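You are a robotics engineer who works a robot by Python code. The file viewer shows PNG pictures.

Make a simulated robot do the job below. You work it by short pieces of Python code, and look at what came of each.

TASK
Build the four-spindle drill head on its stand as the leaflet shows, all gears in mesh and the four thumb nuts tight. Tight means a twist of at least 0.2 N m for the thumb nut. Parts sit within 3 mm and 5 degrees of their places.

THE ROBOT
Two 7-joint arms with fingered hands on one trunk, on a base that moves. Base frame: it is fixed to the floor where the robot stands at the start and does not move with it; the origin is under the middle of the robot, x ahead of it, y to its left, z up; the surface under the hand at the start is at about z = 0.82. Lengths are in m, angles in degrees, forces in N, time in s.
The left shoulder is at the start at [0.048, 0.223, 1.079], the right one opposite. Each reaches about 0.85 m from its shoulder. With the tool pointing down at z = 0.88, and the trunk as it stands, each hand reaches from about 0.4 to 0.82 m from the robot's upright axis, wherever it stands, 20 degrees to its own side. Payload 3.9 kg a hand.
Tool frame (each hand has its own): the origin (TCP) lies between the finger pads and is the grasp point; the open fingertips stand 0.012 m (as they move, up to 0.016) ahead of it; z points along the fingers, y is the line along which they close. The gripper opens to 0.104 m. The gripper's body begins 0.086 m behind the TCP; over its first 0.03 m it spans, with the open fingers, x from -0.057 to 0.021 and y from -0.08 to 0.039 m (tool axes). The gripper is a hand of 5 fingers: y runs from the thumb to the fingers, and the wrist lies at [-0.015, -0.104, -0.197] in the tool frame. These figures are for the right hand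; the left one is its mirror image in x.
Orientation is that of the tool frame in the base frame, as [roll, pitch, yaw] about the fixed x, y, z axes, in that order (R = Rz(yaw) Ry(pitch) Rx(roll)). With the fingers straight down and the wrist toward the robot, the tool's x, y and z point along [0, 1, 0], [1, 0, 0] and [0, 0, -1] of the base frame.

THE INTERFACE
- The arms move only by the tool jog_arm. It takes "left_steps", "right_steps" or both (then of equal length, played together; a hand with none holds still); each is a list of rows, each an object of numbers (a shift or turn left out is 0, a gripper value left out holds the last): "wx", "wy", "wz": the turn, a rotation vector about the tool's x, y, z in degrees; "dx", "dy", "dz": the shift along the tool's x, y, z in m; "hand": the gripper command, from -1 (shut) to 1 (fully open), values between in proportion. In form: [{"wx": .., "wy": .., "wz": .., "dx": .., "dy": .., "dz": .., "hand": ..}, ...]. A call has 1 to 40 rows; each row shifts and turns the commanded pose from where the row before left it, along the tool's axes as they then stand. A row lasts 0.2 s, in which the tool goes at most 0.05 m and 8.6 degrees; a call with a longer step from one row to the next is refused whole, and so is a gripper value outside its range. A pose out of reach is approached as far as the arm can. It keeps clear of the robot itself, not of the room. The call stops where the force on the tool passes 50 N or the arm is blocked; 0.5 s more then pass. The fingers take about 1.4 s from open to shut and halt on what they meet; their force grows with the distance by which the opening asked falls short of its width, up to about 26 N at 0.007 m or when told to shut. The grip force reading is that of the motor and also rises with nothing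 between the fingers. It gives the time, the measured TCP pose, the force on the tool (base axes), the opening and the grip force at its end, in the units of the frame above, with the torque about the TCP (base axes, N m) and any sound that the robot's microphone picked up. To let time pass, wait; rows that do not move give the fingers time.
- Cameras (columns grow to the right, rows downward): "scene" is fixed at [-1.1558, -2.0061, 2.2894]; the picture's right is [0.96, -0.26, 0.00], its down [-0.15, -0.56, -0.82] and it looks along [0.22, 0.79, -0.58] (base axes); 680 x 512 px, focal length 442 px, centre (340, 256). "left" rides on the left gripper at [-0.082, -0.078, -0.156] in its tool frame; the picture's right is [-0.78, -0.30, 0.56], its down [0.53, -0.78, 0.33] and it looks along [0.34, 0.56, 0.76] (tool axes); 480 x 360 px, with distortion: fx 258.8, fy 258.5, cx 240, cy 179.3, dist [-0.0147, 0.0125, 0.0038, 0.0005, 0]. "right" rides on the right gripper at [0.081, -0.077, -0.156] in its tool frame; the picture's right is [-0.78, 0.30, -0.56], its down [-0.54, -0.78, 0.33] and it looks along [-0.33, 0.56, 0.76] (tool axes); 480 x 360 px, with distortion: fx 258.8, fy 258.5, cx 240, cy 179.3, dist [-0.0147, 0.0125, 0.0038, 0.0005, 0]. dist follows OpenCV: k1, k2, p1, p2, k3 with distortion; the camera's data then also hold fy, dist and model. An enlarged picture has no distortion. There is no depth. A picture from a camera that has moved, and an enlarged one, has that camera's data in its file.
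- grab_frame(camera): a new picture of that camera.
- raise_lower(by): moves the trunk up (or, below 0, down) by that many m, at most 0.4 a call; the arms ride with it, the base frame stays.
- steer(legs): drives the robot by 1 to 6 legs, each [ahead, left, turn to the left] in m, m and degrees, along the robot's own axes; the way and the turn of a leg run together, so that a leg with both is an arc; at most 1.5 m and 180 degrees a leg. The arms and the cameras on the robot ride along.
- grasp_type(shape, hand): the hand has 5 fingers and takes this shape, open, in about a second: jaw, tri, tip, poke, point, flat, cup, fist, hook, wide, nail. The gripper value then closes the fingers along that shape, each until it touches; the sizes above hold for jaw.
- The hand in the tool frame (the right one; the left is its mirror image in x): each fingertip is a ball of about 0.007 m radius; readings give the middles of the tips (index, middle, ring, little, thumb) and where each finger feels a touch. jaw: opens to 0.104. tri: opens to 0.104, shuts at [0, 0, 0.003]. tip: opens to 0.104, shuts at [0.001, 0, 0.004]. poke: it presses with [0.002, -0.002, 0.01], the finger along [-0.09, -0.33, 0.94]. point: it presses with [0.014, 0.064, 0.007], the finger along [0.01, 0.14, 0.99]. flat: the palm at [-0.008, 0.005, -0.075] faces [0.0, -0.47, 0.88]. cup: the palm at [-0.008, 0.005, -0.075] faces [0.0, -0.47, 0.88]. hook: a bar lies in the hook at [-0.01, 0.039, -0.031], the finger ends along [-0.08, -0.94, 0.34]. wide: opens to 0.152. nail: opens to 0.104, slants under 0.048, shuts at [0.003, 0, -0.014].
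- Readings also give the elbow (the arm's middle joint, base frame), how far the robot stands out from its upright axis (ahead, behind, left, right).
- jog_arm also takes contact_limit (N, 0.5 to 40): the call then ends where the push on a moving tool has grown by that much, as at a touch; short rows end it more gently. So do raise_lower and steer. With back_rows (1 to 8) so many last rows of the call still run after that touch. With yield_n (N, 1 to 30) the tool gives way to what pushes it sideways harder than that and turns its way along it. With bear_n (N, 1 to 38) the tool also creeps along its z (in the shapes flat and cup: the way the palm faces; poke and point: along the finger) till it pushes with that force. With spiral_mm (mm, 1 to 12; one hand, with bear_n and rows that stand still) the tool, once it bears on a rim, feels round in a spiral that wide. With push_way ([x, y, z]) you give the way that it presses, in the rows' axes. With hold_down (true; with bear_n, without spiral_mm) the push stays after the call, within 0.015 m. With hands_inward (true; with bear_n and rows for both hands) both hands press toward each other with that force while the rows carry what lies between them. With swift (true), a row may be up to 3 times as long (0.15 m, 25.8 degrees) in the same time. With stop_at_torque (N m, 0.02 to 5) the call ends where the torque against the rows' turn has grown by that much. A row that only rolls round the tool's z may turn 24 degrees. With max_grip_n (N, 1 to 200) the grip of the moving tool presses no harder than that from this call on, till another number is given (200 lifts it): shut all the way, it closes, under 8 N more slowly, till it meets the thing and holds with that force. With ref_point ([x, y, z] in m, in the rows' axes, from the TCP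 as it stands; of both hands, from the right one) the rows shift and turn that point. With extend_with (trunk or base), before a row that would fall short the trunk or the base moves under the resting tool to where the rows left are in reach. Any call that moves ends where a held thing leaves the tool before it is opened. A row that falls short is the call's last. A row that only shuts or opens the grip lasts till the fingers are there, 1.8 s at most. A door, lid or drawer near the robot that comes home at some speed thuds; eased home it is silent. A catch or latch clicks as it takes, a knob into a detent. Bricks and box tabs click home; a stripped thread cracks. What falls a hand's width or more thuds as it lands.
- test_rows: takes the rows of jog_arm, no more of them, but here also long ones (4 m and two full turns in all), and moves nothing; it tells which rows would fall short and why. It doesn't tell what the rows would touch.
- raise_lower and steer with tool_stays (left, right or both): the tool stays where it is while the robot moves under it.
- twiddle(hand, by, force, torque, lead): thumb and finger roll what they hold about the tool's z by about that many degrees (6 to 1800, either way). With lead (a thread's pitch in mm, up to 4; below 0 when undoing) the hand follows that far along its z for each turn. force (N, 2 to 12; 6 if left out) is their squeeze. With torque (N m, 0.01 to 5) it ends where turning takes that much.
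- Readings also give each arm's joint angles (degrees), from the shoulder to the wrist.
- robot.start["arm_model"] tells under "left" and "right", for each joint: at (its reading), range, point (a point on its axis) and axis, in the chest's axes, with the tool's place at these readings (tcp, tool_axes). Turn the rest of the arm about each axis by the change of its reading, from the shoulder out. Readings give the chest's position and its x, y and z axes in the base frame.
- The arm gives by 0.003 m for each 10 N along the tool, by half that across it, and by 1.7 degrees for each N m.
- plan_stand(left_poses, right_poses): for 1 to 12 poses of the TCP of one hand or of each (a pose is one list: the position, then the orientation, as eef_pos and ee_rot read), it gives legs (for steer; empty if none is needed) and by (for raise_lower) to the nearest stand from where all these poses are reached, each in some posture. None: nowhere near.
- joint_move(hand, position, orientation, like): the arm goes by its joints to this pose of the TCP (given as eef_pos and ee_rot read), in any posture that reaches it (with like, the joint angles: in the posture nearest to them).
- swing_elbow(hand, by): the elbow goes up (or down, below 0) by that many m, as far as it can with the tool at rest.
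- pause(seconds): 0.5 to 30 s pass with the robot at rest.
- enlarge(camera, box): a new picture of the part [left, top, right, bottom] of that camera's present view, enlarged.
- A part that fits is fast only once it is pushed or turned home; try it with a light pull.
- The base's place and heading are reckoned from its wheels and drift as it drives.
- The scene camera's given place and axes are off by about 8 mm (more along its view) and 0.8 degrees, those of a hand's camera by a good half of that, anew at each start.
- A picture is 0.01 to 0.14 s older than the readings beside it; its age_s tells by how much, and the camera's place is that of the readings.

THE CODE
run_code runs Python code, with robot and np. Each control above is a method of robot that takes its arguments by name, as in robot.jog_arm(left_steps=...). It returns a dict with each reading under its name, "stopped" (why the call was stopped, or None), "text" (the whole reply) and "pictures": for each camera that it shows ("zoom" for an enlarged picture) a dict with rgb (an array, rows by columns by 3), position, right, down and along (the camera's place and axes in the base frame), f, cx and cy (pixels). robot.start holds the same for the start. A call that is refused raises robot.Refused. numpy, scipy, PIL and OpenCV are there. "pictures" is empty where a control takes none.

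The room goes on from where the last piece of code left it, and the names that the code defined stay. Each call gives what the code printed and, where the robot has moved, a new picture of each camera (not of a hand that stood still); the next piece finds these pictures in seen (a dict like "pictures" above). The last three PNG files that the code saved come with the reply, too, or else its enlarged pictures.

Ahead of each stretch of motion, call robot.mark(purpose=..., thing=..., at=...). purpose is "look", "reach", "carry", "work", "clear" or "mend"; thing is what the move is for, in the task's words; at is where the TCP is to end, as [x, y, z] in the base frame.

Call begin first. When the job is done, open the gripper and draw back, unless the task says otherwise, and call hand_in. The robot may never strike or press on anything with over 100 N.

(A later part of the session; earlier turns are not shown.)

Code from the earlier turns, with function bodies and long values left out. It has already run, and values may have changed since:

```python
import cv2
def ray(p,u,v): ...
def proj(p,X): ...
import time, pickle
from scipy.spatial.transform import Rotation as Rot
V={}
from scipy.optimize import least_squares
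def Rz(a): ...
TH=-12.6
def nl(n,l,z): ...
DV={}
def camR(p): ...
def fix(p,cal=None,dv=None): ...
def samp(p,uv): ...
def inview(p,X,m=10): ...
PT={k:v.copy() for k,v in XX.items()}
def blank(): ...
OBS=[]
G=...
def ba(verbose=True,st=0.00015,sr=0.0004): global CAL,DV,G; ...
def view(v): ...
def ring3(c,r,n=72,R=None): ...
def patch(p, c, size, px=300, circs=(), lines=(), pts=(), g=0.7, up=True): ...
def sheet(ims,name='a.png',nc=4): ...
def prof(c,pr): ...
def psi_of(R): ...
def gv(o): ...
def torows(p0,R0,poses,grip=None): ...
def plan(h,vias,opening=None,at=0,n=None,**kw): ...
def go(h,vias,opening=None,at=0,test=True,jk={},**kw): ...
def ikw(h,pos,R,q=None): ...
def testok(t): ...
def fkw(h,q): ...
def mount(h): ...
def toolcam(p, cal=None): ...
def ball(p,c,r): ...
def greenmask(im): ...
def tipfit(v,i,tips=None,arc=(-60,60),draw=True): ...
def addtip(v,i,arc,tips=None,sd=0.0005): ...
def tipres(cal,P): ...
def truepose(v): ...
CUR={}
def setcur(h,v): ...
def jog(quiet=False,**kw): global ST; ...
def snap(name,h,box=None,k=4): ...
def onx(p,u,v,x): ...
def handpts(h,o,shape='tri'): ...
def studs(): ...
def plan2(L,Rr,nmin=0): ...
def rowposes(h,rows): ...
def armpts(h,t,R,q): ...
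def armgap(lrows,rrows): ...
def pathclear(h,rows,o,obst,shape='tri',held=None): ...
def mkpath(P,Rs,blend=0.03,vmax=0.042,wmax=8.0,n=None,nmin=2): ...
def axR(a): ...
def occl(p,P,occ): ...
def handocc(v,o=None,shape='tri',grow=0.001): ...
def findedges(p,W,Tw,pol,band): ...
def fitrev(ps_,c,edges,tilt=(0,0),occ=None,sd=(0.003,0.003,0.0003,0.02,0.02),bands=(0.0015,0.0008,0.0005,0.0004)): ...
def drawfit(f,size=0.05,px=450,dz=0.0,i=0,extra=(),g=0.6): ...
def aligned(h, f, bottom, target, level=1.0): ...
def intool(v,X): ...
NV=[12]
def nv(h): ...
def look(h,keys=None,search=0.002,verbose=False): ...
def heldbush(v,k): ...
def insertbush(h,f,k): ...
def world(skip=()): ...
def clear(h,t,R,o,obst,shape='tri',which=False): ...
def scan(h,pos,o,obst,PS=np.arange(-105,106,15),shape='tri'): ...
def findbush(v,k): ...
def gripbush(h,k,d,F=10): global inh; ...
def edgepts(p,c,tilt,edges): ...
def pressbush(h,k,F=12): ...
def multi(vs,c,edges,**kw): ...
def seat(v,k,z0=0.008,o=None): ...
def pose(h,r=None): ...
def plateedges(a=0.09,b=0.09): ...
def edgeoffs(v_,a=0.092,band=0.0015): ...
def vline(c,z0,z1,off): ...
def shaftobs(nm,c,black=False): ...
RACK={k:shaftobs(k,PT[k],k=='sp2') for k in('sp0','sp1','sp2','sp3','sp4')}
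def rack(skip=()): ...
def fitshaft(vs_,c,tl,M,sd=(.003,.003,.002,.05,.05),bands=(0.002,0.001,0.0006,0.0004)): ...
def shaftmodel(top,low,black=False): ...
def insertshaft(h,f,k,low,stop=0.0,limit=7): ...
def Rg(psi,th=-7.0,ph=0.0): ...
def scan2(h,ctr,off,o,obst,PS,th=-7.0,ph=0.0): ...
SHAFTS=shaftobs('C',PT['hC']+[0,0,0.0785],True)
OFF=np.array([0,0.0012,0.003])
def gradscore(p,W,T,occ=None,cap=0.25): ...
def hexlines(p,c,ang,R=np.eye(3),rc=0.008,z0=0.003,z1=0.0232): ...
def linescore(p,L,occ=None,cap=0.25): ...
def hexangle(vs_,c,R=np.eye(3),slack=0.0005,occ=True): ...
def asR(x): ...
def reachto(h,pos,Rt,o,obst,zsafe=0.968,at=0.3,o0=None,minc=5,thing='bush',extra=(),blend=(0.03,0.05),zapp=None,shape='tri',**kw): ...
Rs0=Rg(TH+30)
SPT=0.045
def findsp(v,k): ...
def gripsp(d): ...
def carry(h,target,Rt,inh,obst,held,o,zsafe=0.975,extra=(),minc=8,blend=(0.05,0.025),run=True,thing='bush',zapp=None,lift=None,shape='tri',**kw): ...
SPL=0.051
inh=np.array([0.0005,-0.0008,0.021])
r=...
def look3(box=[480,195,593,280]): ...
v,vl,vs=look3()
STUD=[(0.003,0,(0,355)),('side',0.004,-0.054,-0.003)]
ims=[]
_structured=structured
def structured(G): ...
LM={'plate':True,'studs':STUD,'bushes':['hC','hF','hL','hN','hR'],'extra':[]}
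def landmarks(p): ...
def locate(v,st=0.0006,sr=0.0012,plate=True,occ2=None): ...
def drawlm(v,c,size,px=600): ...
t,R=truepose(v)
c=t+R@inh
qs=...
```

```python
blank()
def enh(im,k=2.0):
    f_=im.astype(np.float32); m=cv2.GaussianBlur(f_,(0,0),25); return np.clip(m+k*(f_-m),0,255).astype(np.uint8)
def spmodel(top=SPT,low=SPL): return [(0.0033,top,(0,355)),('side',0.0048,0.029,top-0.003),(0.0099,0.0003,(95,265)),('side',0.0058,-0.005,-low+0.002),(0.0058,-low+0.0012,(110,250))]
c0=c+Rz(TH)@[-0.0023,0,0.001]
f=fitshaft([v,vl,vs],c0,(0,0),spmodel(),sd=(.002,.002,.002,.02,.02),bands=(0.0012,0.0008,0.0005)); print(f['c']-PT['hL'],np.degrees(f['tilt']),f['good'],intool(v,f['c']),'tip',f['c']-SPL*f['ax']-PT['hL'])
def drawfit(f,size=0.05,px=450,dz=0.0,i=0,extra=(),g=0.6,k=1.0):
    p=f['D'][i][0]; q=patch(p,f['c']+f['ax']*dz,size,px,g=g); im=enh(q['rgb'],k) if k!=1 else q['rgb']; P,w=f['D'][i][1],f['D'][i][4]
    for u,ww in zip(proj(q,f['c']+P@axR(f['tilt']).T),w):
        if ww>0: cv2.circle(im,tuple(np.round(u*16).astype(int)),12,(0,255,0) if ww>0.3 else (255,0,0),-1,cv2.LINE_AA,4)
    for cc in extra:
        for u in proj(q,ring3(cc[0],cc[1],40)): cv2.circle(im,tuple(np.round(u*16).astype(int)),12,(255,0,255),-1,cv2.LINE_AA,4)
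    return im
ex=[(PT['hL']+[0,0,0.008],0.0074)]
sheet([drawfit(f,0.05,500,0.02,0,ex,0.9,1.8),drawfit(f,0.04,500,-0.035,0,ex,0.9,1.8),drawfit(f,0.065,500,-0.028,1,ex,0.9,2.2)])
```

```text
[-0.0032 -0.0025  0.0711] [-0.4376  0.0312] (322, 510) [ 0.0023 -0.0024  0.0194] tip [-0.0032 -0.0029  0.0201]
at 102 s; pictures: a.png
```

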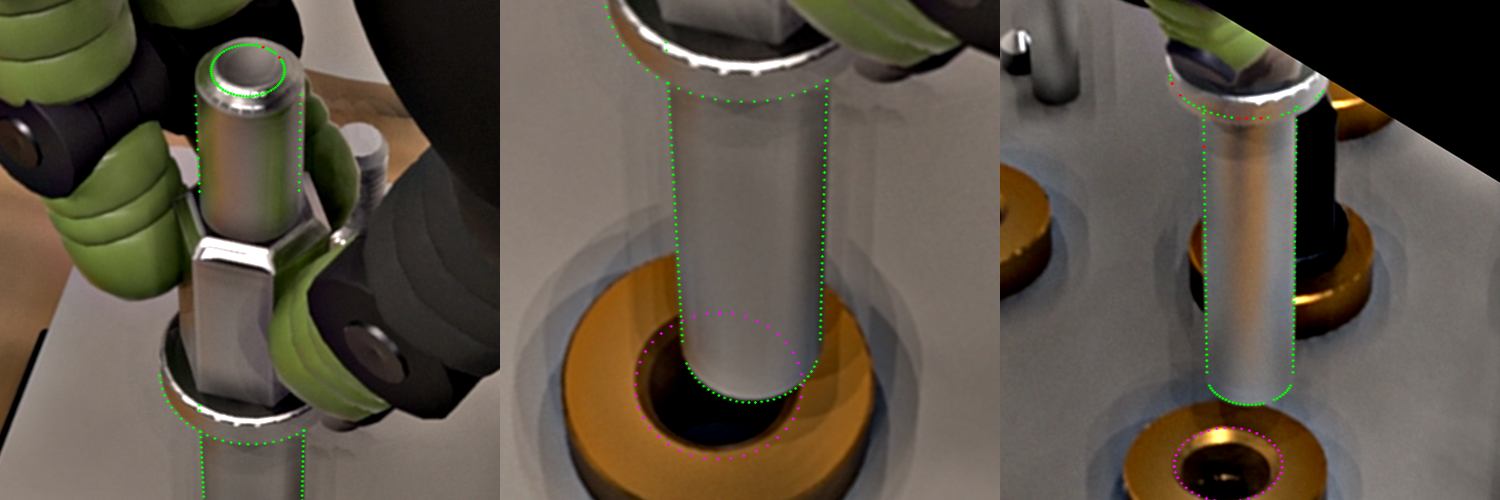

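```python
blank()
def finalclear(h,f,k,obst,o=0.022):
    for up in(0,0.003,0.006):
        t1,R1=aligned(h,f,0,PT[k]+[0,0,0.008+up]); print(up,clear(h,t1,R1,0.008,obst,which=True),clear(h,t1,R1,o,obst,which=True))
finalclear('right',f,'hL',studs()+SHAFTS)
t1,R1=aligned('right',f,0,PT['hL']+[0,0,0.008]); assert clear('right',t1,R1,0.008,studs()+SHAFTS)>0.004
robot.mark(purpose='carry',thing='spindle',at=list(map(float,t1)))
r=insertshaft('right',f,'hL',SPL,stop=0.0)
v=look('right'); vl=look('left'); vs=None
def seatsp(vs_,k):
    f=fitshaft(vs_,PT[k]+[0,0,0.0085],(0,0),spmodel(0.0455)[:3],sd=(.0006,.0006,.002,.02,.02),bands=(0.0015,0.0008,0.0005)); print(k,'collar - plate',np.round(1000*(f['c']-PT[k]),1),np.round(np.degrees(f['tilt']),1),f['good']); return f
f=seatsp([v,vl],'hL')
sheet([drawfit(f,0.07,500,0.02,0,(),0.8,1.5),drawfit(f,0.07,500,0.015,1,(),0.8,1.5)])
```

```text
0 (np.float64(0.0018), 'sFL', array([-0.025,  0.022, -0.038])) (np.float64(0.0018), 'sFL', array([-0.025,  0.022, -0.038]))
0.003 (np.float64(0.0041), 'sFL', array([-0.025,  0.022, -0.038])) (np.float64(0.0041), 'sFL', array([-0.025,  0.022, -0.038]))
0.006 (np.float64(0.0066), 'sFL', array([-0.025,  0.022, -0.038])) (np.float64(0.0066), 'sFL', array([-0.025,  0.022, -0.038]))
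Traceback (most recent call last):
  File "code78", line 7, in <module>
    t1,R1=aligned('right',f,0,PT['hL']+[0,0,0.008]); assert clear('right',t1,R1,0.008,studs()+SHAFTS)>0.004
                                                            ^^^^^^^^^^^^^^^^^^^^^^^^^^^^^^^^^^^^^^^^^^^^^^^
AssertionError
at 102 s; pictures: a.png
```

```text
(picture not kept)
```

```python
blank()
def aligned(h,f,bottom,target,level=1.0,yaw=0.0):
    t,R=pose(h); w=np.cross(f['ax'],[0,0,1.])*level; C=Rz(yaw)@Rot.from_rotvec(w).as_matrix(); bp=f['c']+bottom*f['ax']
    return np.array(target)+C@(t-bp),C@R
def bestyaw(h,f,target,obst,o=0.022,rng_=12,bottom=0):
    ys=np.arange(-rng_,rng_+1,2); cs=[]
    for y in ys:
        t1,R1=aligned(h,f,bottom,target,yaw=y); cs.append(min(clear(h,t1,R1,oo,obst) for oo in np.atleast_1d(o)))
    cs=np.array(cs); print('yaw',ys,'\nclr',np.round(cs*1000).astype(int)); i=np.argmax(np.minimum(cs,0.008)-np.abs(ys)*2e-5); return float(ys[i]),cs[i]
def insertshaft(h,f,k,low,stop=0.0,limit=7,yaw=0.0):
    t1,R1=aligned(h,f,-low,PT[k]+[0,0,0.0115],yaw=yaw); depth=low+0.0035-stop; n=int(np.ceil(depth/0.005))
    t0,R0=pose(h); rows=torows(t0,R0,mkpath([t0,t1],[R0,R1],vmax=0.012,wmax=5.0))
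    jog(quiet=True,**{h+'_steps':rows}); CUR[h]=((t1,R1),)
    rows=torows(t1,R1,[(t1-[0,0,depth*(i+1)/n],R1) for i in range(n)])
    return jog(**{h+'_steps':rows},contact_limit=limit)
y,cl=bestyaw('right',f,PT['hL']+[0,0,0.009],studs()+SHAFTS,o=(0.008,0.022))
assert cl>0.004
robot.mark(purpose='carry',thing='spindle',at=list(map(float,t1)))
r=insertshaft('right',f,'hL',SPL,stop=0.001,yaw=y)
v=look('right'); vl=look('left')
def seatsp(vs_,k):
    f=fitshaft(vs_,PT[k]+[0,0,0.0085],(0,0),spmodel(0.0455)[:3],sd=(.0006,.0006,.002,.02,.02),bands=(0.0015,0.0008,0.0005)); print(k,'collar - plate',np.round(1000*(f['c']-PT[k]),1),np.round(np.degrees(f['tilt']),1),f['good']); return f
f=seatsp([v,vl],'hL')
sheet([drawfit(f,0.07,500,0.02,0,(),0.8,1.5),drawfit(f,0.07,500,0.015,1,(),0.8,1.5)])
```

```text
yaw [-12 -10  -8  -6  -4  -2   0   2   4   6   8  10  12] 
clr [4 3 3 3 3 2 3 3 3 3 4 2 1]
Traceback (most recent call last):
  File "code79", line 18, in <module>
    assert cl>0.004
           ^^^^^^^^
AssertionError
at 102 s; pictures: a.png
```

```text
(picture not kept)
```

```python
blank()
robot.mark(purpose='carry',thing='spindle',at=list(map(float,t1+[0,0,0.003])))
r=insertshaft('right',f,'hL',SPL,stop=0.003)
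assert r['stopped'] is None
robot.mark(purpose='clear',thing='spindle',at=list(map(float,t1+[0,0,0.003])))
r=jog(right_steps=[dict(hand=gv(0.025))])
v=look('right'); vl=look('left')
def seatsp(vs_,k):
    f=fitshaft(vs_,PT[k]+[0,0,0.0085],(0,0),spmodel(0.0455)[:3],sd=(.0006,.0006,.002,.02,.02),bands=(0.0015,0.0008,0.0005)); print(k,'collar - plate',np.round(1000*(f['c']-PT[k]),1),np.round(np.degrees(f['tilt']),1),f['good']); return f
f=seatsp([v,vl],'hL')
sheet([drawfit(f,0.07,500,0.02,0,(),0.8,1.5),drawfit(f,0.07,500,0.015,1,(),0.8,1.5)])
```

```text
t=105.8 stopped=None
 r pos=[0.4201, -0.2832, 0.9135] rot=[172.7, -0.3, 130.7] F=[0.7, -0.8, 0.0] M=[-0.05, -0.02, 0.0] open=0.0070 grip=10.0 q=[100, 30, -111, 107, 65, -32, 38]
  right_touch: [[0.0073, 0.007, 0.0027], [-0.0056, 0.0038, 0.0042], None, None, [0.0002, -0.0069, 0.0028]]
  right joints allow a turn about the tool's z of: [150.0, 0.0]
t=107.3 stopped=None
 r pos=[0.4201, -0.283, 0.9138] rot=[172.7, -0.3, 130.7] F=[0.7, -0.2, -0.7] M=[-0.01, 0.03, -0.01] open=0.0264 grip=0.0 q=[100, 30, -111, 107, 65, -32, 38]
  left_mean force: [-0.03, -0.01, 0.1]
  right_mean force: [-0.04, -0.27, -0.33]
  right joints allow a turn about the tool's z of: [150.0, 0.0]
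R42 1 points rms 0.10 edges 405/507 dv [-1.4  1.3 -0.2 -0.2 -1.1 -2.8]
L43 7 points rms 0.09 edges 386/510 dv [-0.3  0.5  0.9 -0.1 -1.   0.8]
hL collar - plate [0.2 0.3 8.7] [-0.6 -0.7] (152, 223)
at 107 s; pictures: scene, right, a.png
```

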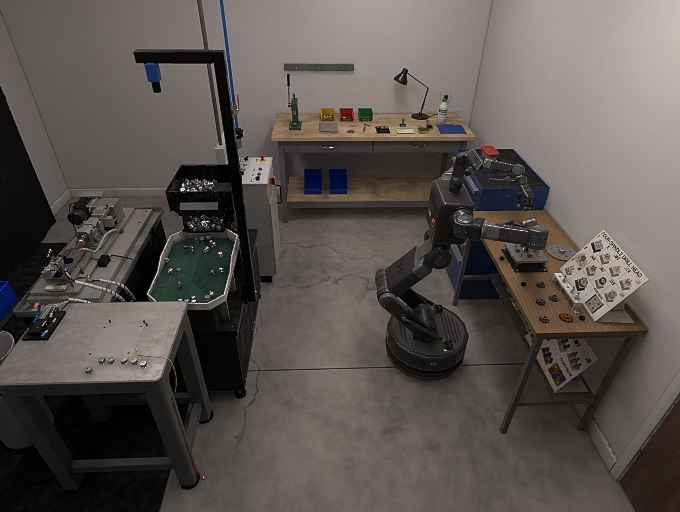

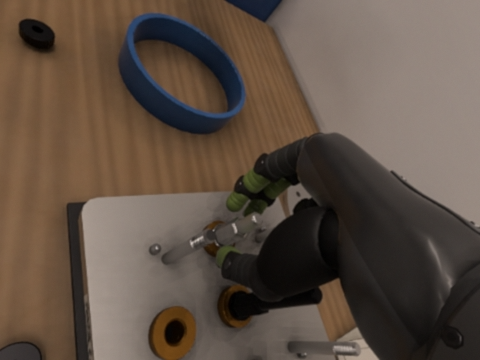

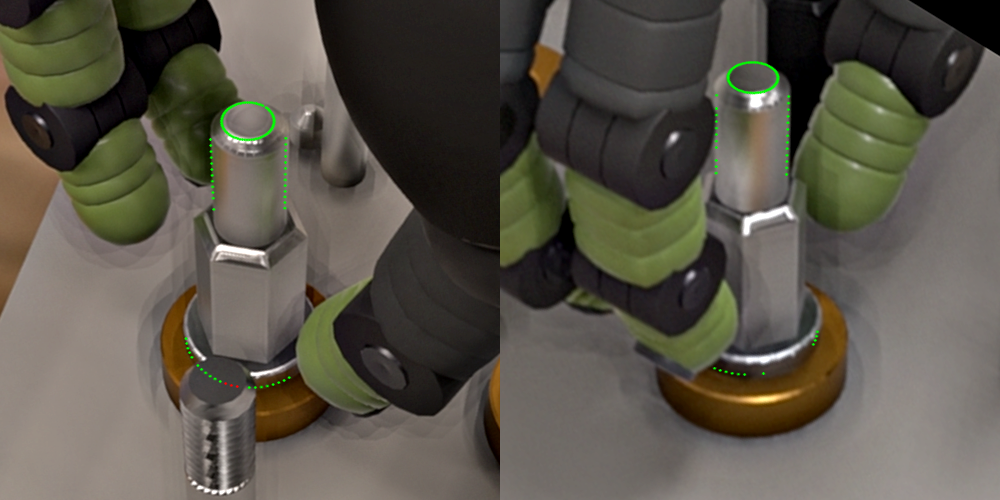

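```python
blank()
SPT=0.046
SHAFTS+=shaftobs('L',PT['hL']+[0,0,0.054])
def spmodel(top=SPT,low=SPL): return [(0.0029,top,(0,355)),('side',0.0048,0.029,top-0.003),(0.0099,0.0003,(95,265)),('side',0.0058,-0.005,-low+0.002),(0.0058,-low+0.0012,(110,250))]
def coarse(p,c,E,occ=None,rng_=0.004,step=0.0003,tilt=(0,0)):
    P,T,_=edgepts(p,np.array(c),tilt,E); R=axR(tilt); W=c+P@R.T; T=T@R.T; ok=~occl(p,W,occ); W,T=W[ok],T[ok]; samp(p,np.zeros((1,2)))
    g=np.arange(-rng_,rng_+1e-9,step); best=(-1,None)
    for i in g:
        for j in g:
            s_=gradscore(p,W+[i,j,0],T,cap=0.35)[0]*(1-0.1*(i*i+j*j)/rng_**2)
            if s_>best[0]: best=(s_,np.array([i,j,0]))
    return c+best[1]
def findsp(v,k):
    E=spmodel()[:3]; c=coarse(view(v),np.r_[PT[k][:2],0.8757],E,handocc(v))
    f=fitrev(view(v),c,E,occ=handocc(v),sd=(.001,.001,.0002,.003,.003),bands=(0.0005,0.0004))
    d=intool(v,f['c']+[0,0,0.0195]); print(k,f['c'],f['good'],'grip point in tool',d); return f,d
def gotosp(k):
    g=np.r_[PT[k][:2],0.8757+0.0195]-Rs0@OFF
    r=reachto('right',g,Rs0,0.030,studs()+SHAFTS+rack(),zsafe=0.995,zapp=0.975,thing='spindle',minc=1,blend=(0.02,0.035),at=0.35)
    v=look('right'); f,d=findsp(v,k); return v,f,d
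v,f,d=gotosp('sp1')
sheet([drawfit(f,0.07,500,0.02,0,(),0.8,1.5)])
```

```text
15 True arm gap 185 clear [ 4  4  8 15 16 30 37 43 70 74 50 27 10  7  7]
t=111.4 stopped=None
 r pos=[0.4424, -0.6118, 0.8954] rot=[172.7, -0.3, 107.8] F=[0.4, -0.7, -0.3] M=[0.02, 0.01, -0.01] open=0.0305 grip=0.0 q=[96, 58, -110, 87, 100, -29, -10]
  right joints allow a turn about the tool's z of: [0.0, -90.0]
R44 3 points rms 0.07 edges 18/18 dv [ 0.   0.1  0.2 -0.1  0.2 -0.7]
sp1 [ 0.4417 -0.6107  0.8757] (76, 115) grip point in tool [ 0.001  -0.0013 -0.0005]
at 111 s; pictures: scene, right, a.png
```

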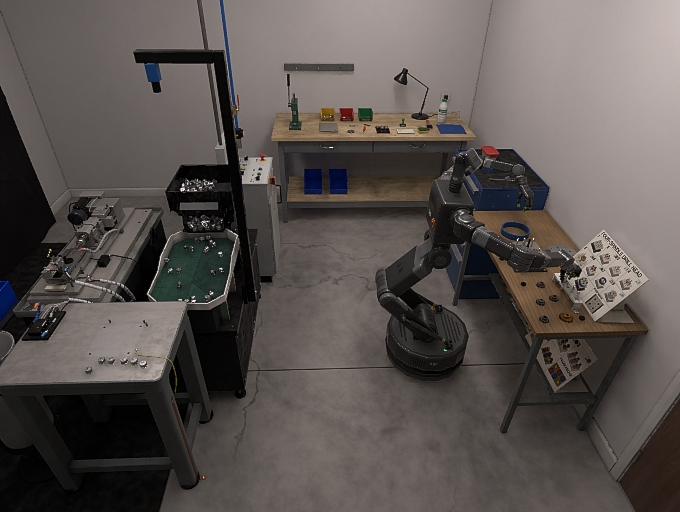

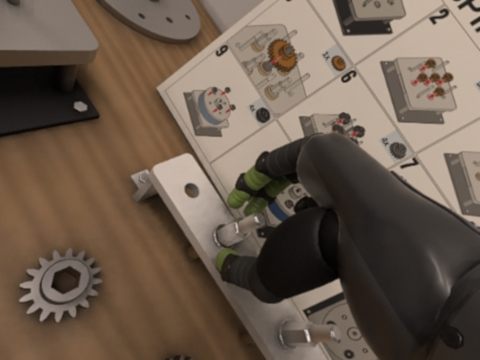

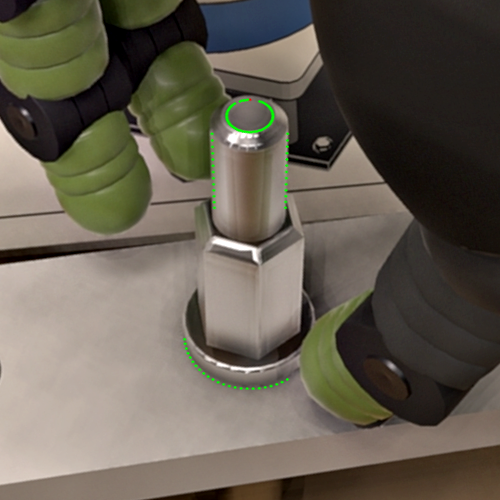

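```python
blank()
def gripsp(d):
    e=d-OFF; assert np.linalg.norm(e)<0.007; n=1 if np.linalg.norm(e)<0.002 else 2
    rows=[dict(dx=float(e[0]/n),dy=float(e[1]/n),dz=float(e[2]/n)) for i in range(n)]
    r=jog(right_steps=rows+[dict(hand=-1)],max_grip_n=10); print(np.array(r['right_fingertips'])[[0,1,4]])
    assert r['right_gripper_force']>5 and 0.003<r['right_opening']<0.014
    return look('right')
def hoversp(k,hole,psi):
    global inh
    inh=np.array([0.001,-0.0012,0.0215]); RACK.pop(k)
    r=carry('right',PT[hole]+[0,0,0.008+SPL+0.009],Rg(TH+psi),inh,studs()+SHAFTS+rack(),(0.012,0.075),0.008,zsafe=1.055,blend=(0.07,0.02),minc=4,thing='spindle',lift=0.06)
    v,vl,vs=look3(); t,R=truepose(v); c=t+R@inh
    return v,vl,vs,c
v=gripsp(d)
v,vl,vs,c=hoversp('sp1','hF',42)
qs=[patch(view(x),c+[0,0,-0.01],0.14,500,circs=[(c,0.01),(c+[0,0,SPT],0.003),(c-[0,0,SPL],0.006),(PT['hF']+[0,0,0.008],0.0074)],g=0.8) for x in(v,vl,vs)]; sheet(qs)
```

```text
t=113.9 stopped=None
 r pos=[0.4376, -0.6128, 0.8996] rot=[172.7, -0.3, 107.8] F=[-0.7, 0.5, 0.9] M=[0.0, 0.03, 0.03] open=0.0090 grip=8.4 q=[97, 59, -110, 88, 100, -29, -10]
  right_touch: [[0.006, 0.0062, 0.0037], [-0.0055, 0.0078, 0.0029], None, None, [-0.0004, -0.0056, 0.0035]]
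  right joints allow a turn about the tool's z of: [0.0, -100.0]
[[ 0.0091  0.0094  0.0034]
 [-0.0086  0.0106  0.002 ]
 [ 0.0004 -0.0104  0.002 ]]
R45 3 points rms 0.04 edges 20/20 dv [0.  0.9 0.3 0.7 0.5 0.5]
15 True arm gap 229 clear [ 39  45  62  67  73  99 133  96  61  38  37  29  27  27  27]
t=117.9 stopped=None
 r pos=[0.4572, -0.3429, 0.9751] rot=[173.1, 0.0, 119.2] F=[0.9, 0.0, -0.2] M=[0.01, -0.02, 0.0] open=0.0068 grip=10.2 q=[110, 33, -112, 103, 76, -35, 36]
  right_touch: [[0.0053, 0.0059, 0.0043], [-0.0052, 0.0083, 0.0031], None, None, [0.0003, -0.0053, 0.0029]]
  right joints allow a turn about the tool's z of: [160.0, -170.0]
R46 3 points rms 0.05 edges 679/853 dv [-1.2 -0.3 -0.2 -0.4  0.1  1.6]
L47 7 points rms 0.09 edges 529/593 dv [ 0.5  0.3  0.3  0.4  0.3 -0.1]
at 118 s; pictures: scene, right, a.png
```

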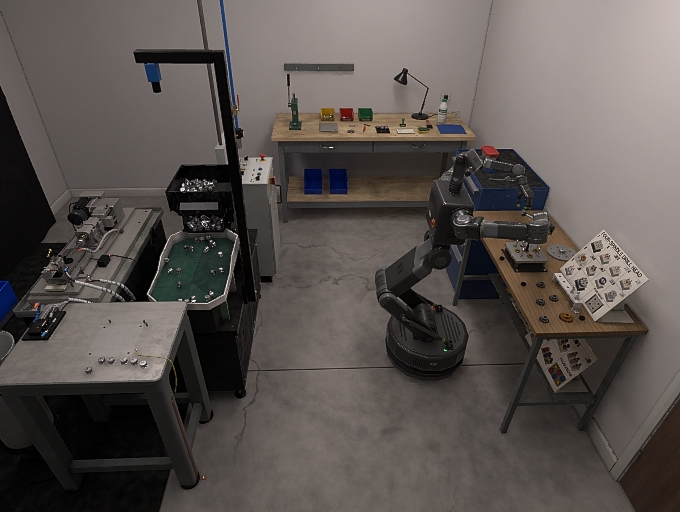

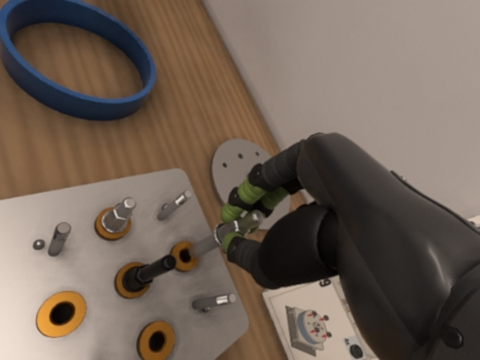

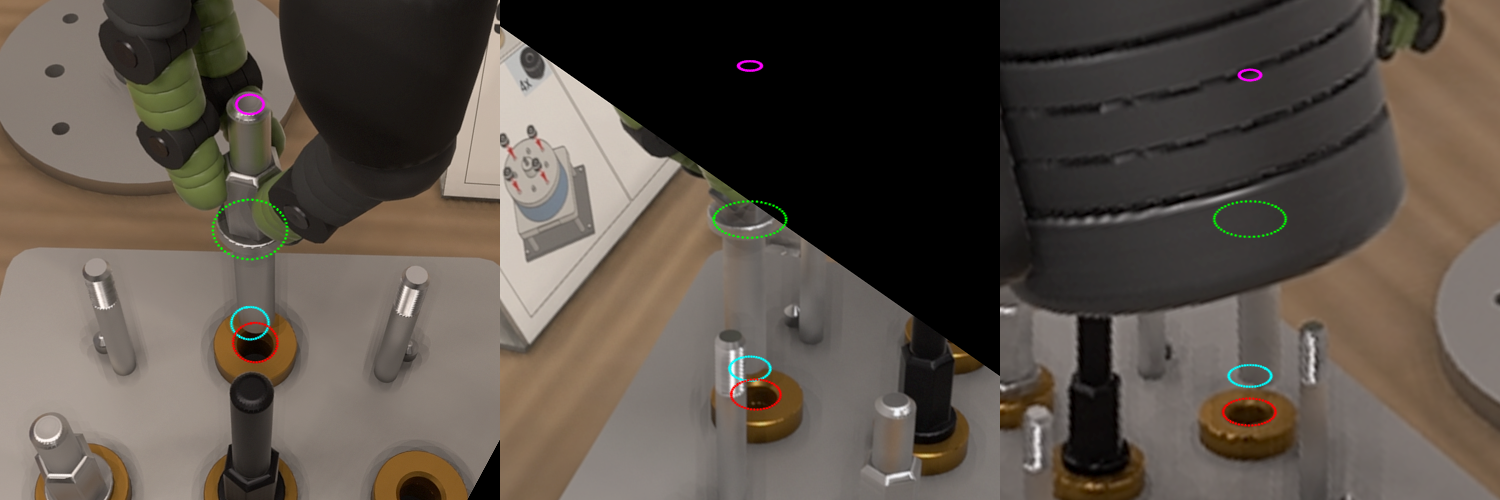

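```python
blank()
from scipy.optimize import minimize
def robustfit(vs_,c,E,rng_=(0.003,0.003,0.002,0.05,0.05),N=1500,sd=(.002,.002,.002,.03,.03),tilt=(0,0),top=6,occ=None):
    ps_=[view(x) for x in vs_]; oc=handocc(vs_[0]) if occ is None else occ; D=[]
    for p in ps_:
        samp(p,np.zeros((1,2))); P,T,_=edgepts(p,np.array(c),tilt,E); W=c+P@axR(tilt).T; ok=~occl(p,W,oc); u=proj(p,W); ok&=(u[:,0]>10)&(u[:,1]>10)&(u[:,0]<p['rgb'].shape[1]-10)&(u[:,1]<p['rgb'].shape[0]-10)
        px=np.linalg.norm(c-p['position'])/p['f']; q=dict(p); q['flt']=cv2.GaussianBlur(p['rgb'].astype(np.float32),(0,0),max(0.6,0.00035/px))
        if ok.sum()>5: D.append((p,q,P[ok],T[ok],0.00035/px))
    def score(x,fine=False):
        R=axR(x[3:]); return sum(gradscore(p if fine else q,x[:3]+P@R.T,T@R.T,cap=0.15 if fine else 0.12/max(1,k))[0]*(1 if fine else max(1,k)) for p,q,P,T,k in D)
    x0=np.r_[c,tilt]; g=np.random.default_rng(1); X=x0+g.uniform(-1,1,(N,5))*rng_; S=np.array([score(x) for x in X]); out=[]
    for i in np.argsort(-S)[:top]:
        so=minimize(lambda u:-score(X[i]+u*[1e-3,1e-3,1e-3,0.02,0.02]),np.zeros(5),method='Nelder-Mead',options=dict(initial_simplex=np.vstack([np.zeros(5),np.eye(5)*0.7]),maxfev=200)); x=X[i]+so.x*[1e-3,1e-3,1e-3,0.02,0.02]
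        f=fitrev(ps_,x[:3],E,tilt=x[3:],occ=[oc]*len(ps_),sd=sd,bands=(0.0006,0.0004)); f['score']=score(np.r_[f['c'],f['tilt']],True); out.append(f)
    out.sort(key=lambda f:-f['score']); print('  candidates',[(round(f['score'],1),np.round(1000*(f['c']-c),1).tolist(),np.round(np.degrees(f['tilt']),1).tolist()) for f in out[:4]])
    return out[0]
def heldsp(vs_,c,hole):
    f=robustfit(vs_,c,spmodel()); print('tilt',np.round(np.degrees(f['tilt']),1),f['good'],'in hand',intool(vs_[0],f['c']),'tip - hole',f['c']-SPL*f['ax']-PT[hole])
    ex=[(PT[hole]+[0,0,0.008],0.0074)]
    sheet([drawfit(f,0.085,450,-0.003,0,ex,0.9,1.8)]+[drawfit(f,0.065,450,-0.028,i,ex,0.9,2.2) for i in range(1,len(vs_))]); return f
f=heldsp([v,vl,vs],c,'hF')
```

```text
candidates [(np.float32(66.7), [2.7, -1.1, 0.5], [-1.7, 2.0]), (np.float32(66.2), [2.0, -0.7, -1.2], [-2.2, 0.8]), (np.float32(65.8), [2.6, -1.2, -0.2], [-1.3, 2.0]), (np.float32(64.3), [2.6, -0.8, 1.0], [0.6, 2.0])]
tilt [-1.7  2. ] (295, 500) in hand [-0.0013  0.0007  0.0212] tip - hole [ 0.0026 -0.0011  0.0191]
at 118 s; pictures: a.png
```

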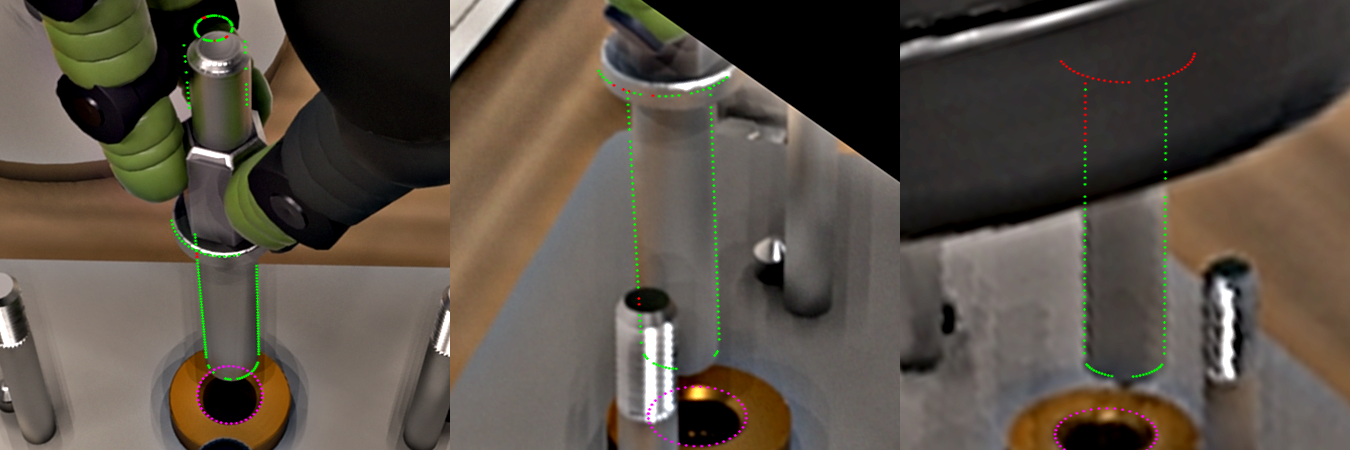

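```python
blank()
def fitrev(ps_,c,edges,tilt=(0,0),occ=None,sd=(0.003,0.003,0.0003,0.02,0.02),bands=(0.0015,0.0008,0.0005,0.0004),pts=()):
    if isinstance(ps_,dict): ps_=[ps_]; occ=[occ]
    occ=occ or [None]*len(ps_); x0=np.r_[c,tilt].astype(float); x=x0.copy(); sd=np.array(sd)
    for bd in bands:
        D=[]
        for p,oc in zip(ps_,occ):
            P,T,pol=edgepts(p,x[:3],x[3:],edges); R=axR(x[3:]); W=x[:3]+P@R.T; px=np.linalg.norm(x[:3]-p['position'])/p['f']
            e,nr,w=findedges(p,W,T@R.T,pol,max(bd/px,2)); w*=~occl(p,W,oc); D.append((p,P,e,nr,w))
        def res(x,raw=False):
            R=axR(x[3:]); r=[((proj(p,x[:3]+P@R.T)-e)*nr).sum(1)*(1 if raw else w) for p,P,e,nr,w in D]
            return r if raw else np.concatenate(r)
        def full(x):
            r=res(x); k=max(0.7,bd/px/4); ex=[(proj(p,x[:3]+axR(x[3:])@[0,0,z])[0]-uv)/s_ for p,z,uv,s_ in pts]
            return np.concatenate([np.sign(r)*np.sqrt(k*k*np.log1p((r/k)**2))/1.5,(x-x0)/sd]+ex)
        so=least_squares(full,x,x_scale=[1e-3]*3+[0.05]*2); x=so.x
    rr=res(x,True); good=sum(((np.abs(r_)<1)&(d[4]>0.3)).sum() for r_,d in zip(rr,D)); tot=sum((d[4]>0).sum() for d in D)
    cov=np.sqrt(np.diag(np.linalg.inv(so.jac.T@so.jac)))
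    return dict(c=x[:3],tilt=x[3:],ax=axR(x[3:])[:,2],good=(int(good),int(tot)),sd=cov,D=D,edges=edges)
TOPE=[(0.0029,0,(0,355)),(0.0048,-0.0016,(-80,80)),(0.0048,-0.002,(100,260)),('side',0.0048,-0.003,-0.009)]
def topface(v,c):
    p=view(v); c=coarse(p,np.array(c),TOPE,None,0.004,0.00025); f=fitrev(p,c,TOPE,sd=(.001,.001,.0001,.002,.002),bands=(0.0004,0.0003)); return proj(p,f['c'])[0],f
def heldsp(vs_,c,hole):
    uv,ft=topface(vs_[0],c+[0,0,SPT]); ps_=[view(x) for x in vs_]; oc=handocc(vs_[0]); E=spmodel()[3:]
    o_,d_=ray(ps_[0],*uv); top0=ft['c']; cands=[]; D=[]
    for p in ps_:
        samp(p,np.zeros((1,2))); P,T,_=edgepts(p,np.array(c),(0,0),E); ok=~occl(p,c+P,oc); D.append((p,P[ok],T[ok]))
    def mk(s_,tl): return np.r_[top0+d_*s_-axR(tl)@[0,0,SPT],tl]
    def score(x): R=axR(x[3:]); return sum(gradscore(p,x[:3]+P@R.T,T@R.T,cap=0.12)[0] for p,P,T in D)
    g=np.radians(np.arange(-4,4.01,0.3))
    for s_ in np.arange(-0.003,0.0031,0.001):
        for a in g:
            for b_ in g: x=mk(s_,(a,b_)); cands.append((score(x)-0.5*(s_/0.002)**2,x))
    cands.sort(key=lambda u:-u[0]); x=cands[0][1]
    f=fitrev(ps_,x[:3],E,tilt=x[3:],occ=[oc]*len(ps_),sd=(.002,.002,.001,.03,.03),bands=(0.0005,0.0004),pts=[(ps_[0],SPT,uv,0.3)])
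    print('cands',[(round(float(s_),1),np.round(1000*(x[:3]-axR(x[3:])[:,2]*SPL-PT[hole]),1).tolist()) for s_,x in cands[:5]])
    print('tilt',np.round(np.degrees(f['tilt']),1),f['good'],'in hand',intool(vs_[0],f['c']),'tip - hole',f['c']-SPL*f['ax']-PT[hole])
    g_=fitrev(ps_,f['c'],spmodel(),tilt=f['tilt'],occ=[oc]*len(ps_),sd=(1e-6,)*5,bands=(0.0004,)); ex=[(PT[hole]+[0,0,0.008],0.0074)]
    sheet([drawfit(g_,0.085,450,-0.003,0,ex,0.9,1.8)]+[drawfit(g_,0.065,450,-0.028,i,ex,0.9,2.2) for i in range(1,len(vs_))]); return f
t_=time.time(); f=heldsp([v,vl,vs],c,'hF'); print(time.time()-t_)
```

```text
cands [(37.2, [3.5, -1.0, 17.9]), (37.0, [3.1, -1.2, 17.2]), (36.9, [3.1, -1.7, 17.2]), (36.8, [2.9, -1.0, 17.9]), (36.8, [3.5, -0.5, 17.9])]
tilt [-1.5  0.4] (226, 326) in hand [-0.0007 -0.0005  0.0225] tip - hole [ 0.0029 -0.001   0.0177]
5.055405378341675
at 118 s; pictures: a.png
```

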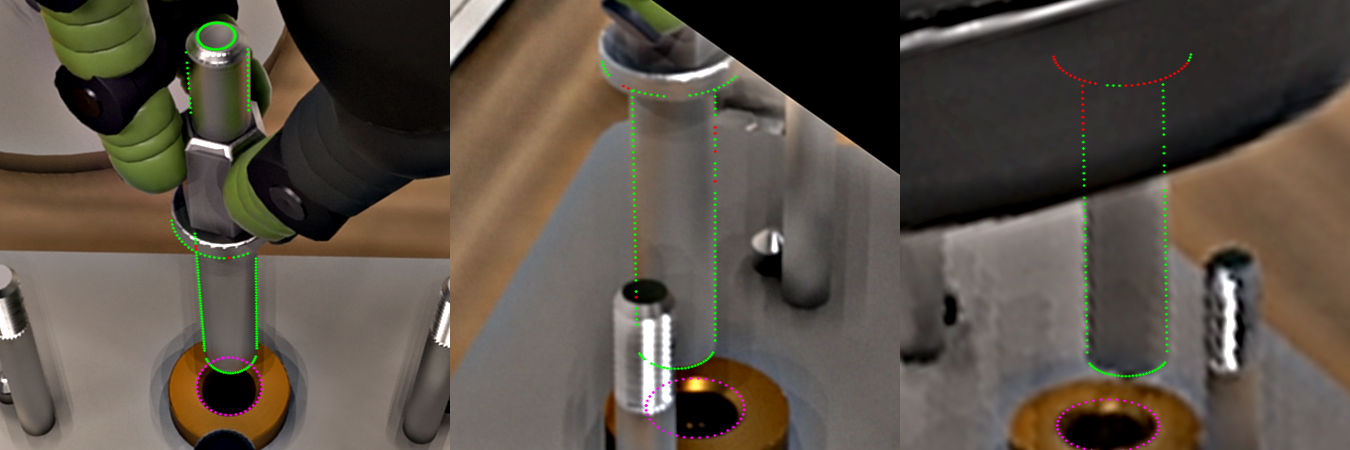

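```python
blank()
def placesp(f,hole):
    ob=studs()+SHAFTS
    for stop in(0.001,0.003,0.005,0.007):
        y,cl=bestyaw('right',f,PT[hole]+[0,0,0.008+stop],ob,o=(0.008,0.024),rng_=8)
        if cl>=0.004: break
    print('stop',stop,'yaw',y,'clear',cl); assert cl>=0.003
    t1,R1=aligned('right',f,0,PT[hole]+[0,0,0.008+stop],yaw=y)
    robot.mark(purpose='carry',thing='spindle',at=list(map(float,t1)))
    r=insertshaft('right',f,hole,SPL,stop=stop,yaw=y); assert r['stopped'] is None
    robot.mark(purpose='clear',thing='spindle',at=list(map(float,t1)))
    r=jog(right_steps=[dict(hand=gv(0.025))])
    v=look('right'); vl=look('left'); uv,ft=topface(v,PT[hole]+[0,0,0.054]); print('top face (z assumed seated) - hole',np.round(1000*(ft['c']-PT[hole]),1))
    SHAFTS.extend(shaftobs(hole[1],PT[hole]+[0,0,0.054]))
    ex=[(PT[hole]+[0,0,0.054],0.003),(PT[hole]+[0,0,0.008],0.01)]
    ims=[patch(view(x),PT[hole]+[0,0,0.028],0.07,400,circs=ex)['rgb'] for x in(v,vl)]; sheet(ims)
    assert np.linalg.norm((ft['c']-PT[hole])[:2])<0.002
    return ims
ims=placesp(f,'hF')
v,f,d=gotosp('sp3')
sheet(ims+[drawfit(f,0.07,400,0.02,0,(),0.8,1.5)])
```

```text
yaw [-8 -6 -4 -2  0  2  4  6  8] 
clr [ 8 10 11 12 12 12 10  9  8]
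stop 0.001 yaw 0.0 clear 0.01235994768813678
t=121.4 stopped=None
 r pos=[0.4541, -0.3446, 0.9135] rot=[172.0, -1.4, 119.4] F=[0.6, 0.9, 0.9] M=[0.0, 0.01, 0.03] open=0.0066 grip=9.9 q=[102, 34, -114, 103, 64, -30, 43]
  right_touch: [[0.0063, 0.0064, 0.0039], [-0.0051, 0.0069, 0.0023], None, None, [0.0005, -0.0047, 0.0032]]
  right joints allow a turn about the tool's z of: [160.0, 0.0]
t=123.0 stopped=None
 r pos=[0.4542, -0.3448, 0.9133] rot=[172.0, -1.4, 119.3] F=[0.3, -1.0, -0.3] M=[0.03, -0.01, -0.01] open=0.0268 grip=0.0 q=[102, 34, -114, 103, 64, -30, 43]
  left_mean force: [-0.01, -0.06, -0.05]
  right_mean force: [-0.04, 0.33, 0.51]
  right joints allow a turn about the tool's z of: [160.0, 0.0]
R48 3 points rms 0.04 edges 480/671 dv [ 0.5  1.2 -0.4  0.5  0.1  0.5]
L49 7 points rms 0.10 edges 508/588 dv [ 0.4  0.3  0.4  0.3  0.3 -0. ]
top face (z assumed seated) - hole [ 0.3 -0.4 54. ]
15 True arm gap 233 clear [  4   5  11  27  36  47  70 104 111  77  51  29  11   7   7]
t=127.1 stopped=None
 r pos=[0.4215, -0.6973, 0.8989] rot=[172.9, -0.2, 107.3] F=[-0.2, -0.2, -0.5] M=[0.01, -0.01, 0.02] open=0.0315 grip=0.1 q=[95, 63, -107, 77, 119, -35, -34]
  right joints allow a turn about the tool's z of: [10.0, -60.0]
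R50 0 points rms 0.00 edges - dv [0. 0. 0. 0. 0. 0.]
sp3 [ 0.4229 -0.6981  0.8758] (64, 111) grip point in tool [0.0002 0.0001 0.0023]
at 127 s; pictures: scene, right, a.png
```

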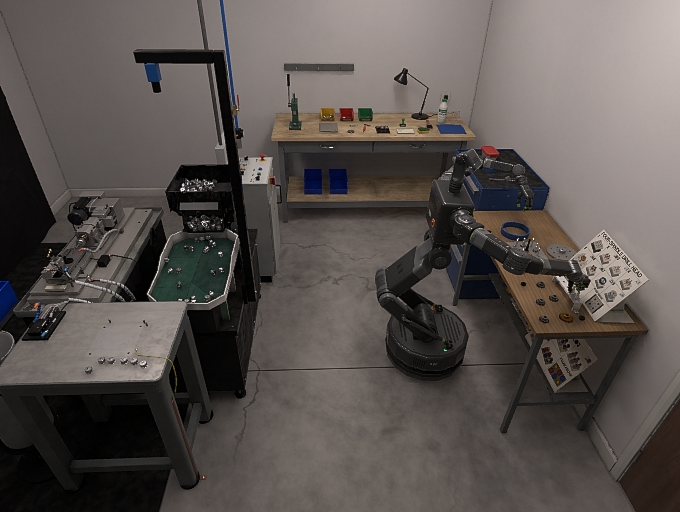

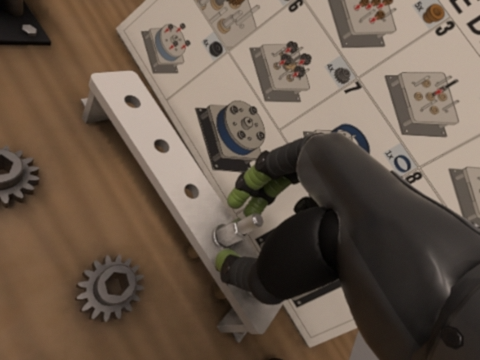

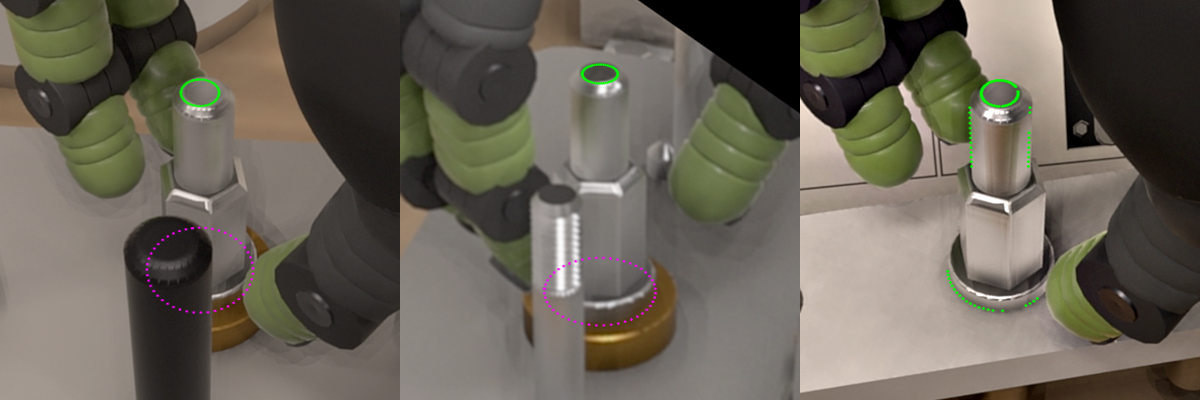

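```python
blank()
v=gripsp(d)
v,vl,vs,c=hoversp('sp3','hN',40)
f=heldsp([v,vl,vs],c,'hN')
```

```text
t=129.2 stopped=None
 r pos=[0.4202, -0.6971, 0.8991] rot=[173.0, -0.2, 107.4] F=[0.5, -0.6, -0.4] M=[-0.01, 0.04, -0.01] open=0.0098 grip=6.8 q=[95, 64, -107, 77, 118, -35, -34]
  right_touch: [[0.0038, 0.0058, 0.0029], [-0.0057, 0.0073, 0.004], None, None, [0.0001, -0.0071, 0.0025]]
  right joints allow a turn about the tool's z of: [10.0, -70.0]
[[ 0.0088  0.0094  0.0033]
 [-0.008   0.0107  0.0041]
 [-0.0002 -0.0119  0.0023]]
R51 0 points rms 0.00 edges - dv [0. 0. 0. 0. 0. 0.]
18 True arm gap 250 clear [ 13  22  23  23  30  61  97 131 151 118  90  59  37  36  29  27  27  25]
t=134.1 stopped=None
 r pos=[0.3568, -0.3192, 0.9716] rot=[173.0, -0.3, 117.4] F=[-1.0, 0.5, -0.8] M=[0.0, 0.01, 0.03] open=0.0077 grip=10.3 q=[112, 39, -112, 126, 57, -45, 62]
  right_touch: [[0.0053, 0.0065, 0.0028], [-0.0053, 0.0071, 0.0038], None, None, [-0.0002, -0.0056, 0.0028]]
  right joints allow a turn about the tool's z of: [120.0, -20.0]
R52 2 points rms 0.61 edges 382/428 dv [-0.7 -0.6 -0.3 -1.3 -0.4 -3.3]
L53 7 points rms 0.07 edges 546/598 dv [0.1 0.3 0.4 0.2 0.5 0.4]
cands [(29.5, [2.1, 2.0, 14.2]), (29.3, [1.3, 0.9, 13.4]), (29.2, [1.1, 1.5, 14.1]), (29.2, [1.3, 1.4, 13.4]), (29.2, [1.8, 1.4, 13.4])]
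tilt [ 0.2 -1.9] (151, 209) in hand [-0.     -0.0006  0.0223] tip - hole [0.0021 0.0015 0.0141]
at 134 s; pictures: scene, right, a.png
```

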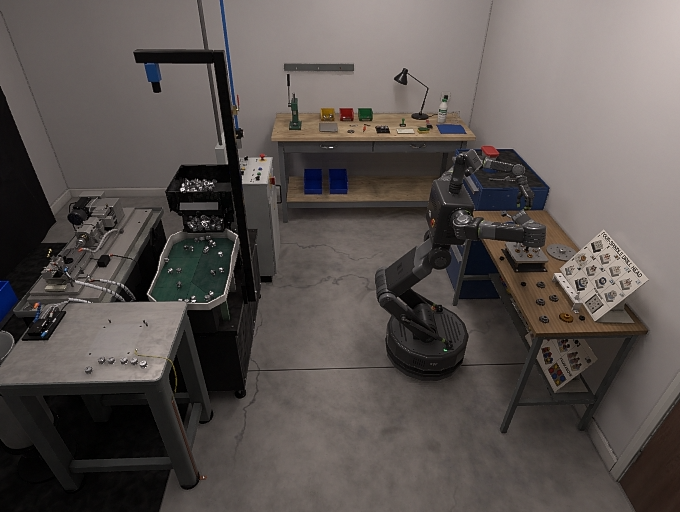

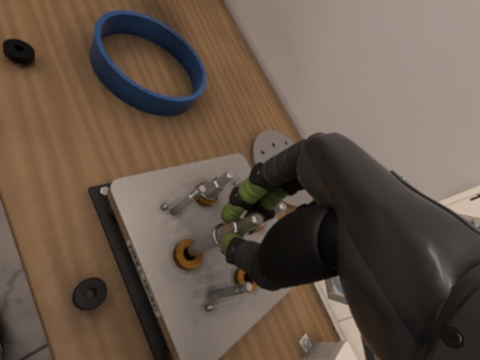

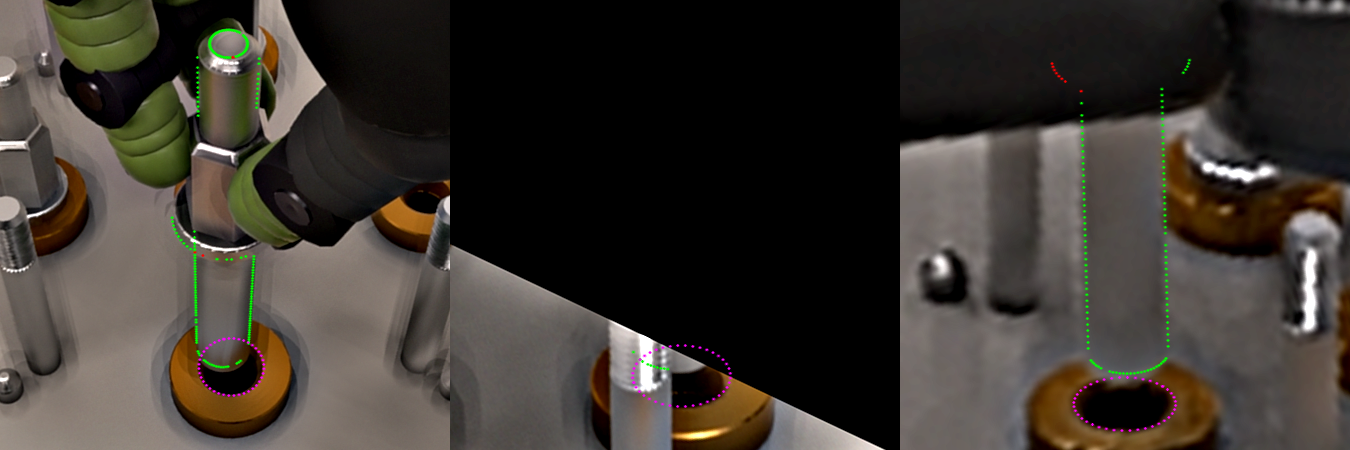

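```python
blank()
ims=placesp(f,'hN')
v,f,d=gotosp('sp4')
sheet(ims+[drawfit(f,0.07,400,0.02,0,(),0.8,1.5)])
```

```text
yaw [-8 -6 -4 -2  0  2  4  6  8] 
clr [4 5 6 7 7 6 5 5 5]
stop 0.001 yaw -2.0 clear 0.007220232281854052
t=137.7 stopped=None
 r pos=[0.3605, -0.3241, 0.9153] rot=[175.0, -0.9, 115.0] F=[-0.4, 1.1, 0.1] M=[0.0, 0.01, 0.02] open=0.0076 grip=7.0 q=[104, 38, -114, 124, 48, -45, 67]
  right_touch: [[0.0051, 0.0061, 0.0036], [-0.0048, 0.0075, 0.0023], None, None, [-0.0002, -0.0067, 0.0023]]
  right joints allow a turn about the tool's z of: [120.0, -20.0]
t=139.1 stopped=None
 r pos=[0.3613, -0.3236, 0.9173] rot=[174.9, -0.8, 115.0] F=[0.6, -1.1, 0.0] M=[-0.01, 0.01, -0.02] open=0.0261 grip=0.1 q=[104, 38, -114, 124, 48, -45, 67]
  left_mean force: [-0.08, -0.08, 0.07]
  right_mean force: [-0.32, 0.52, 0.11]
  right joints allow a turn about the tool's z of: [120.0, -20.0]
R54 4 points rms 0.09 edges 285/331 dv [-1.2  1.3  0.   0.8  0.4  0.5]
L55 7 points rms 0.09 edges 536/595 dv [0.1 0.2 0.4 0.1 0.4 0.4]
top face (z assumed seated) - hole [ 0.5 -0.4 54. ]
17 True arm gap 250 clear [  4   5   9  20  33  50  68  90 121 142 111  78  52  28  11   7   7]
t=143.6 stopped=None
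 r pos=[0.4147, -0.7405, 0.8995] rot=[172.9, 0.0, 107.9] F=[0.3, 0.9, 0.4] M=[0.03, 0.02, 0.02] open=0.0307 grip=0.0 q=[94, 63, -107, 69, 128, -39, -47]
  right joints allow a turn about the tool's z of: [10.0, -50.0]
R56 1 points rms 0.05 edges - dv [ 0.6  1.  -0.3  0.9 -0.4  0.6]
sp4 [ 0.413  -0.7394  0.8757] (71, 112) grip point in tool [ 0.0001 -0.0031  0.0028]
at 144 s; pictures: scene, right, a.png
```

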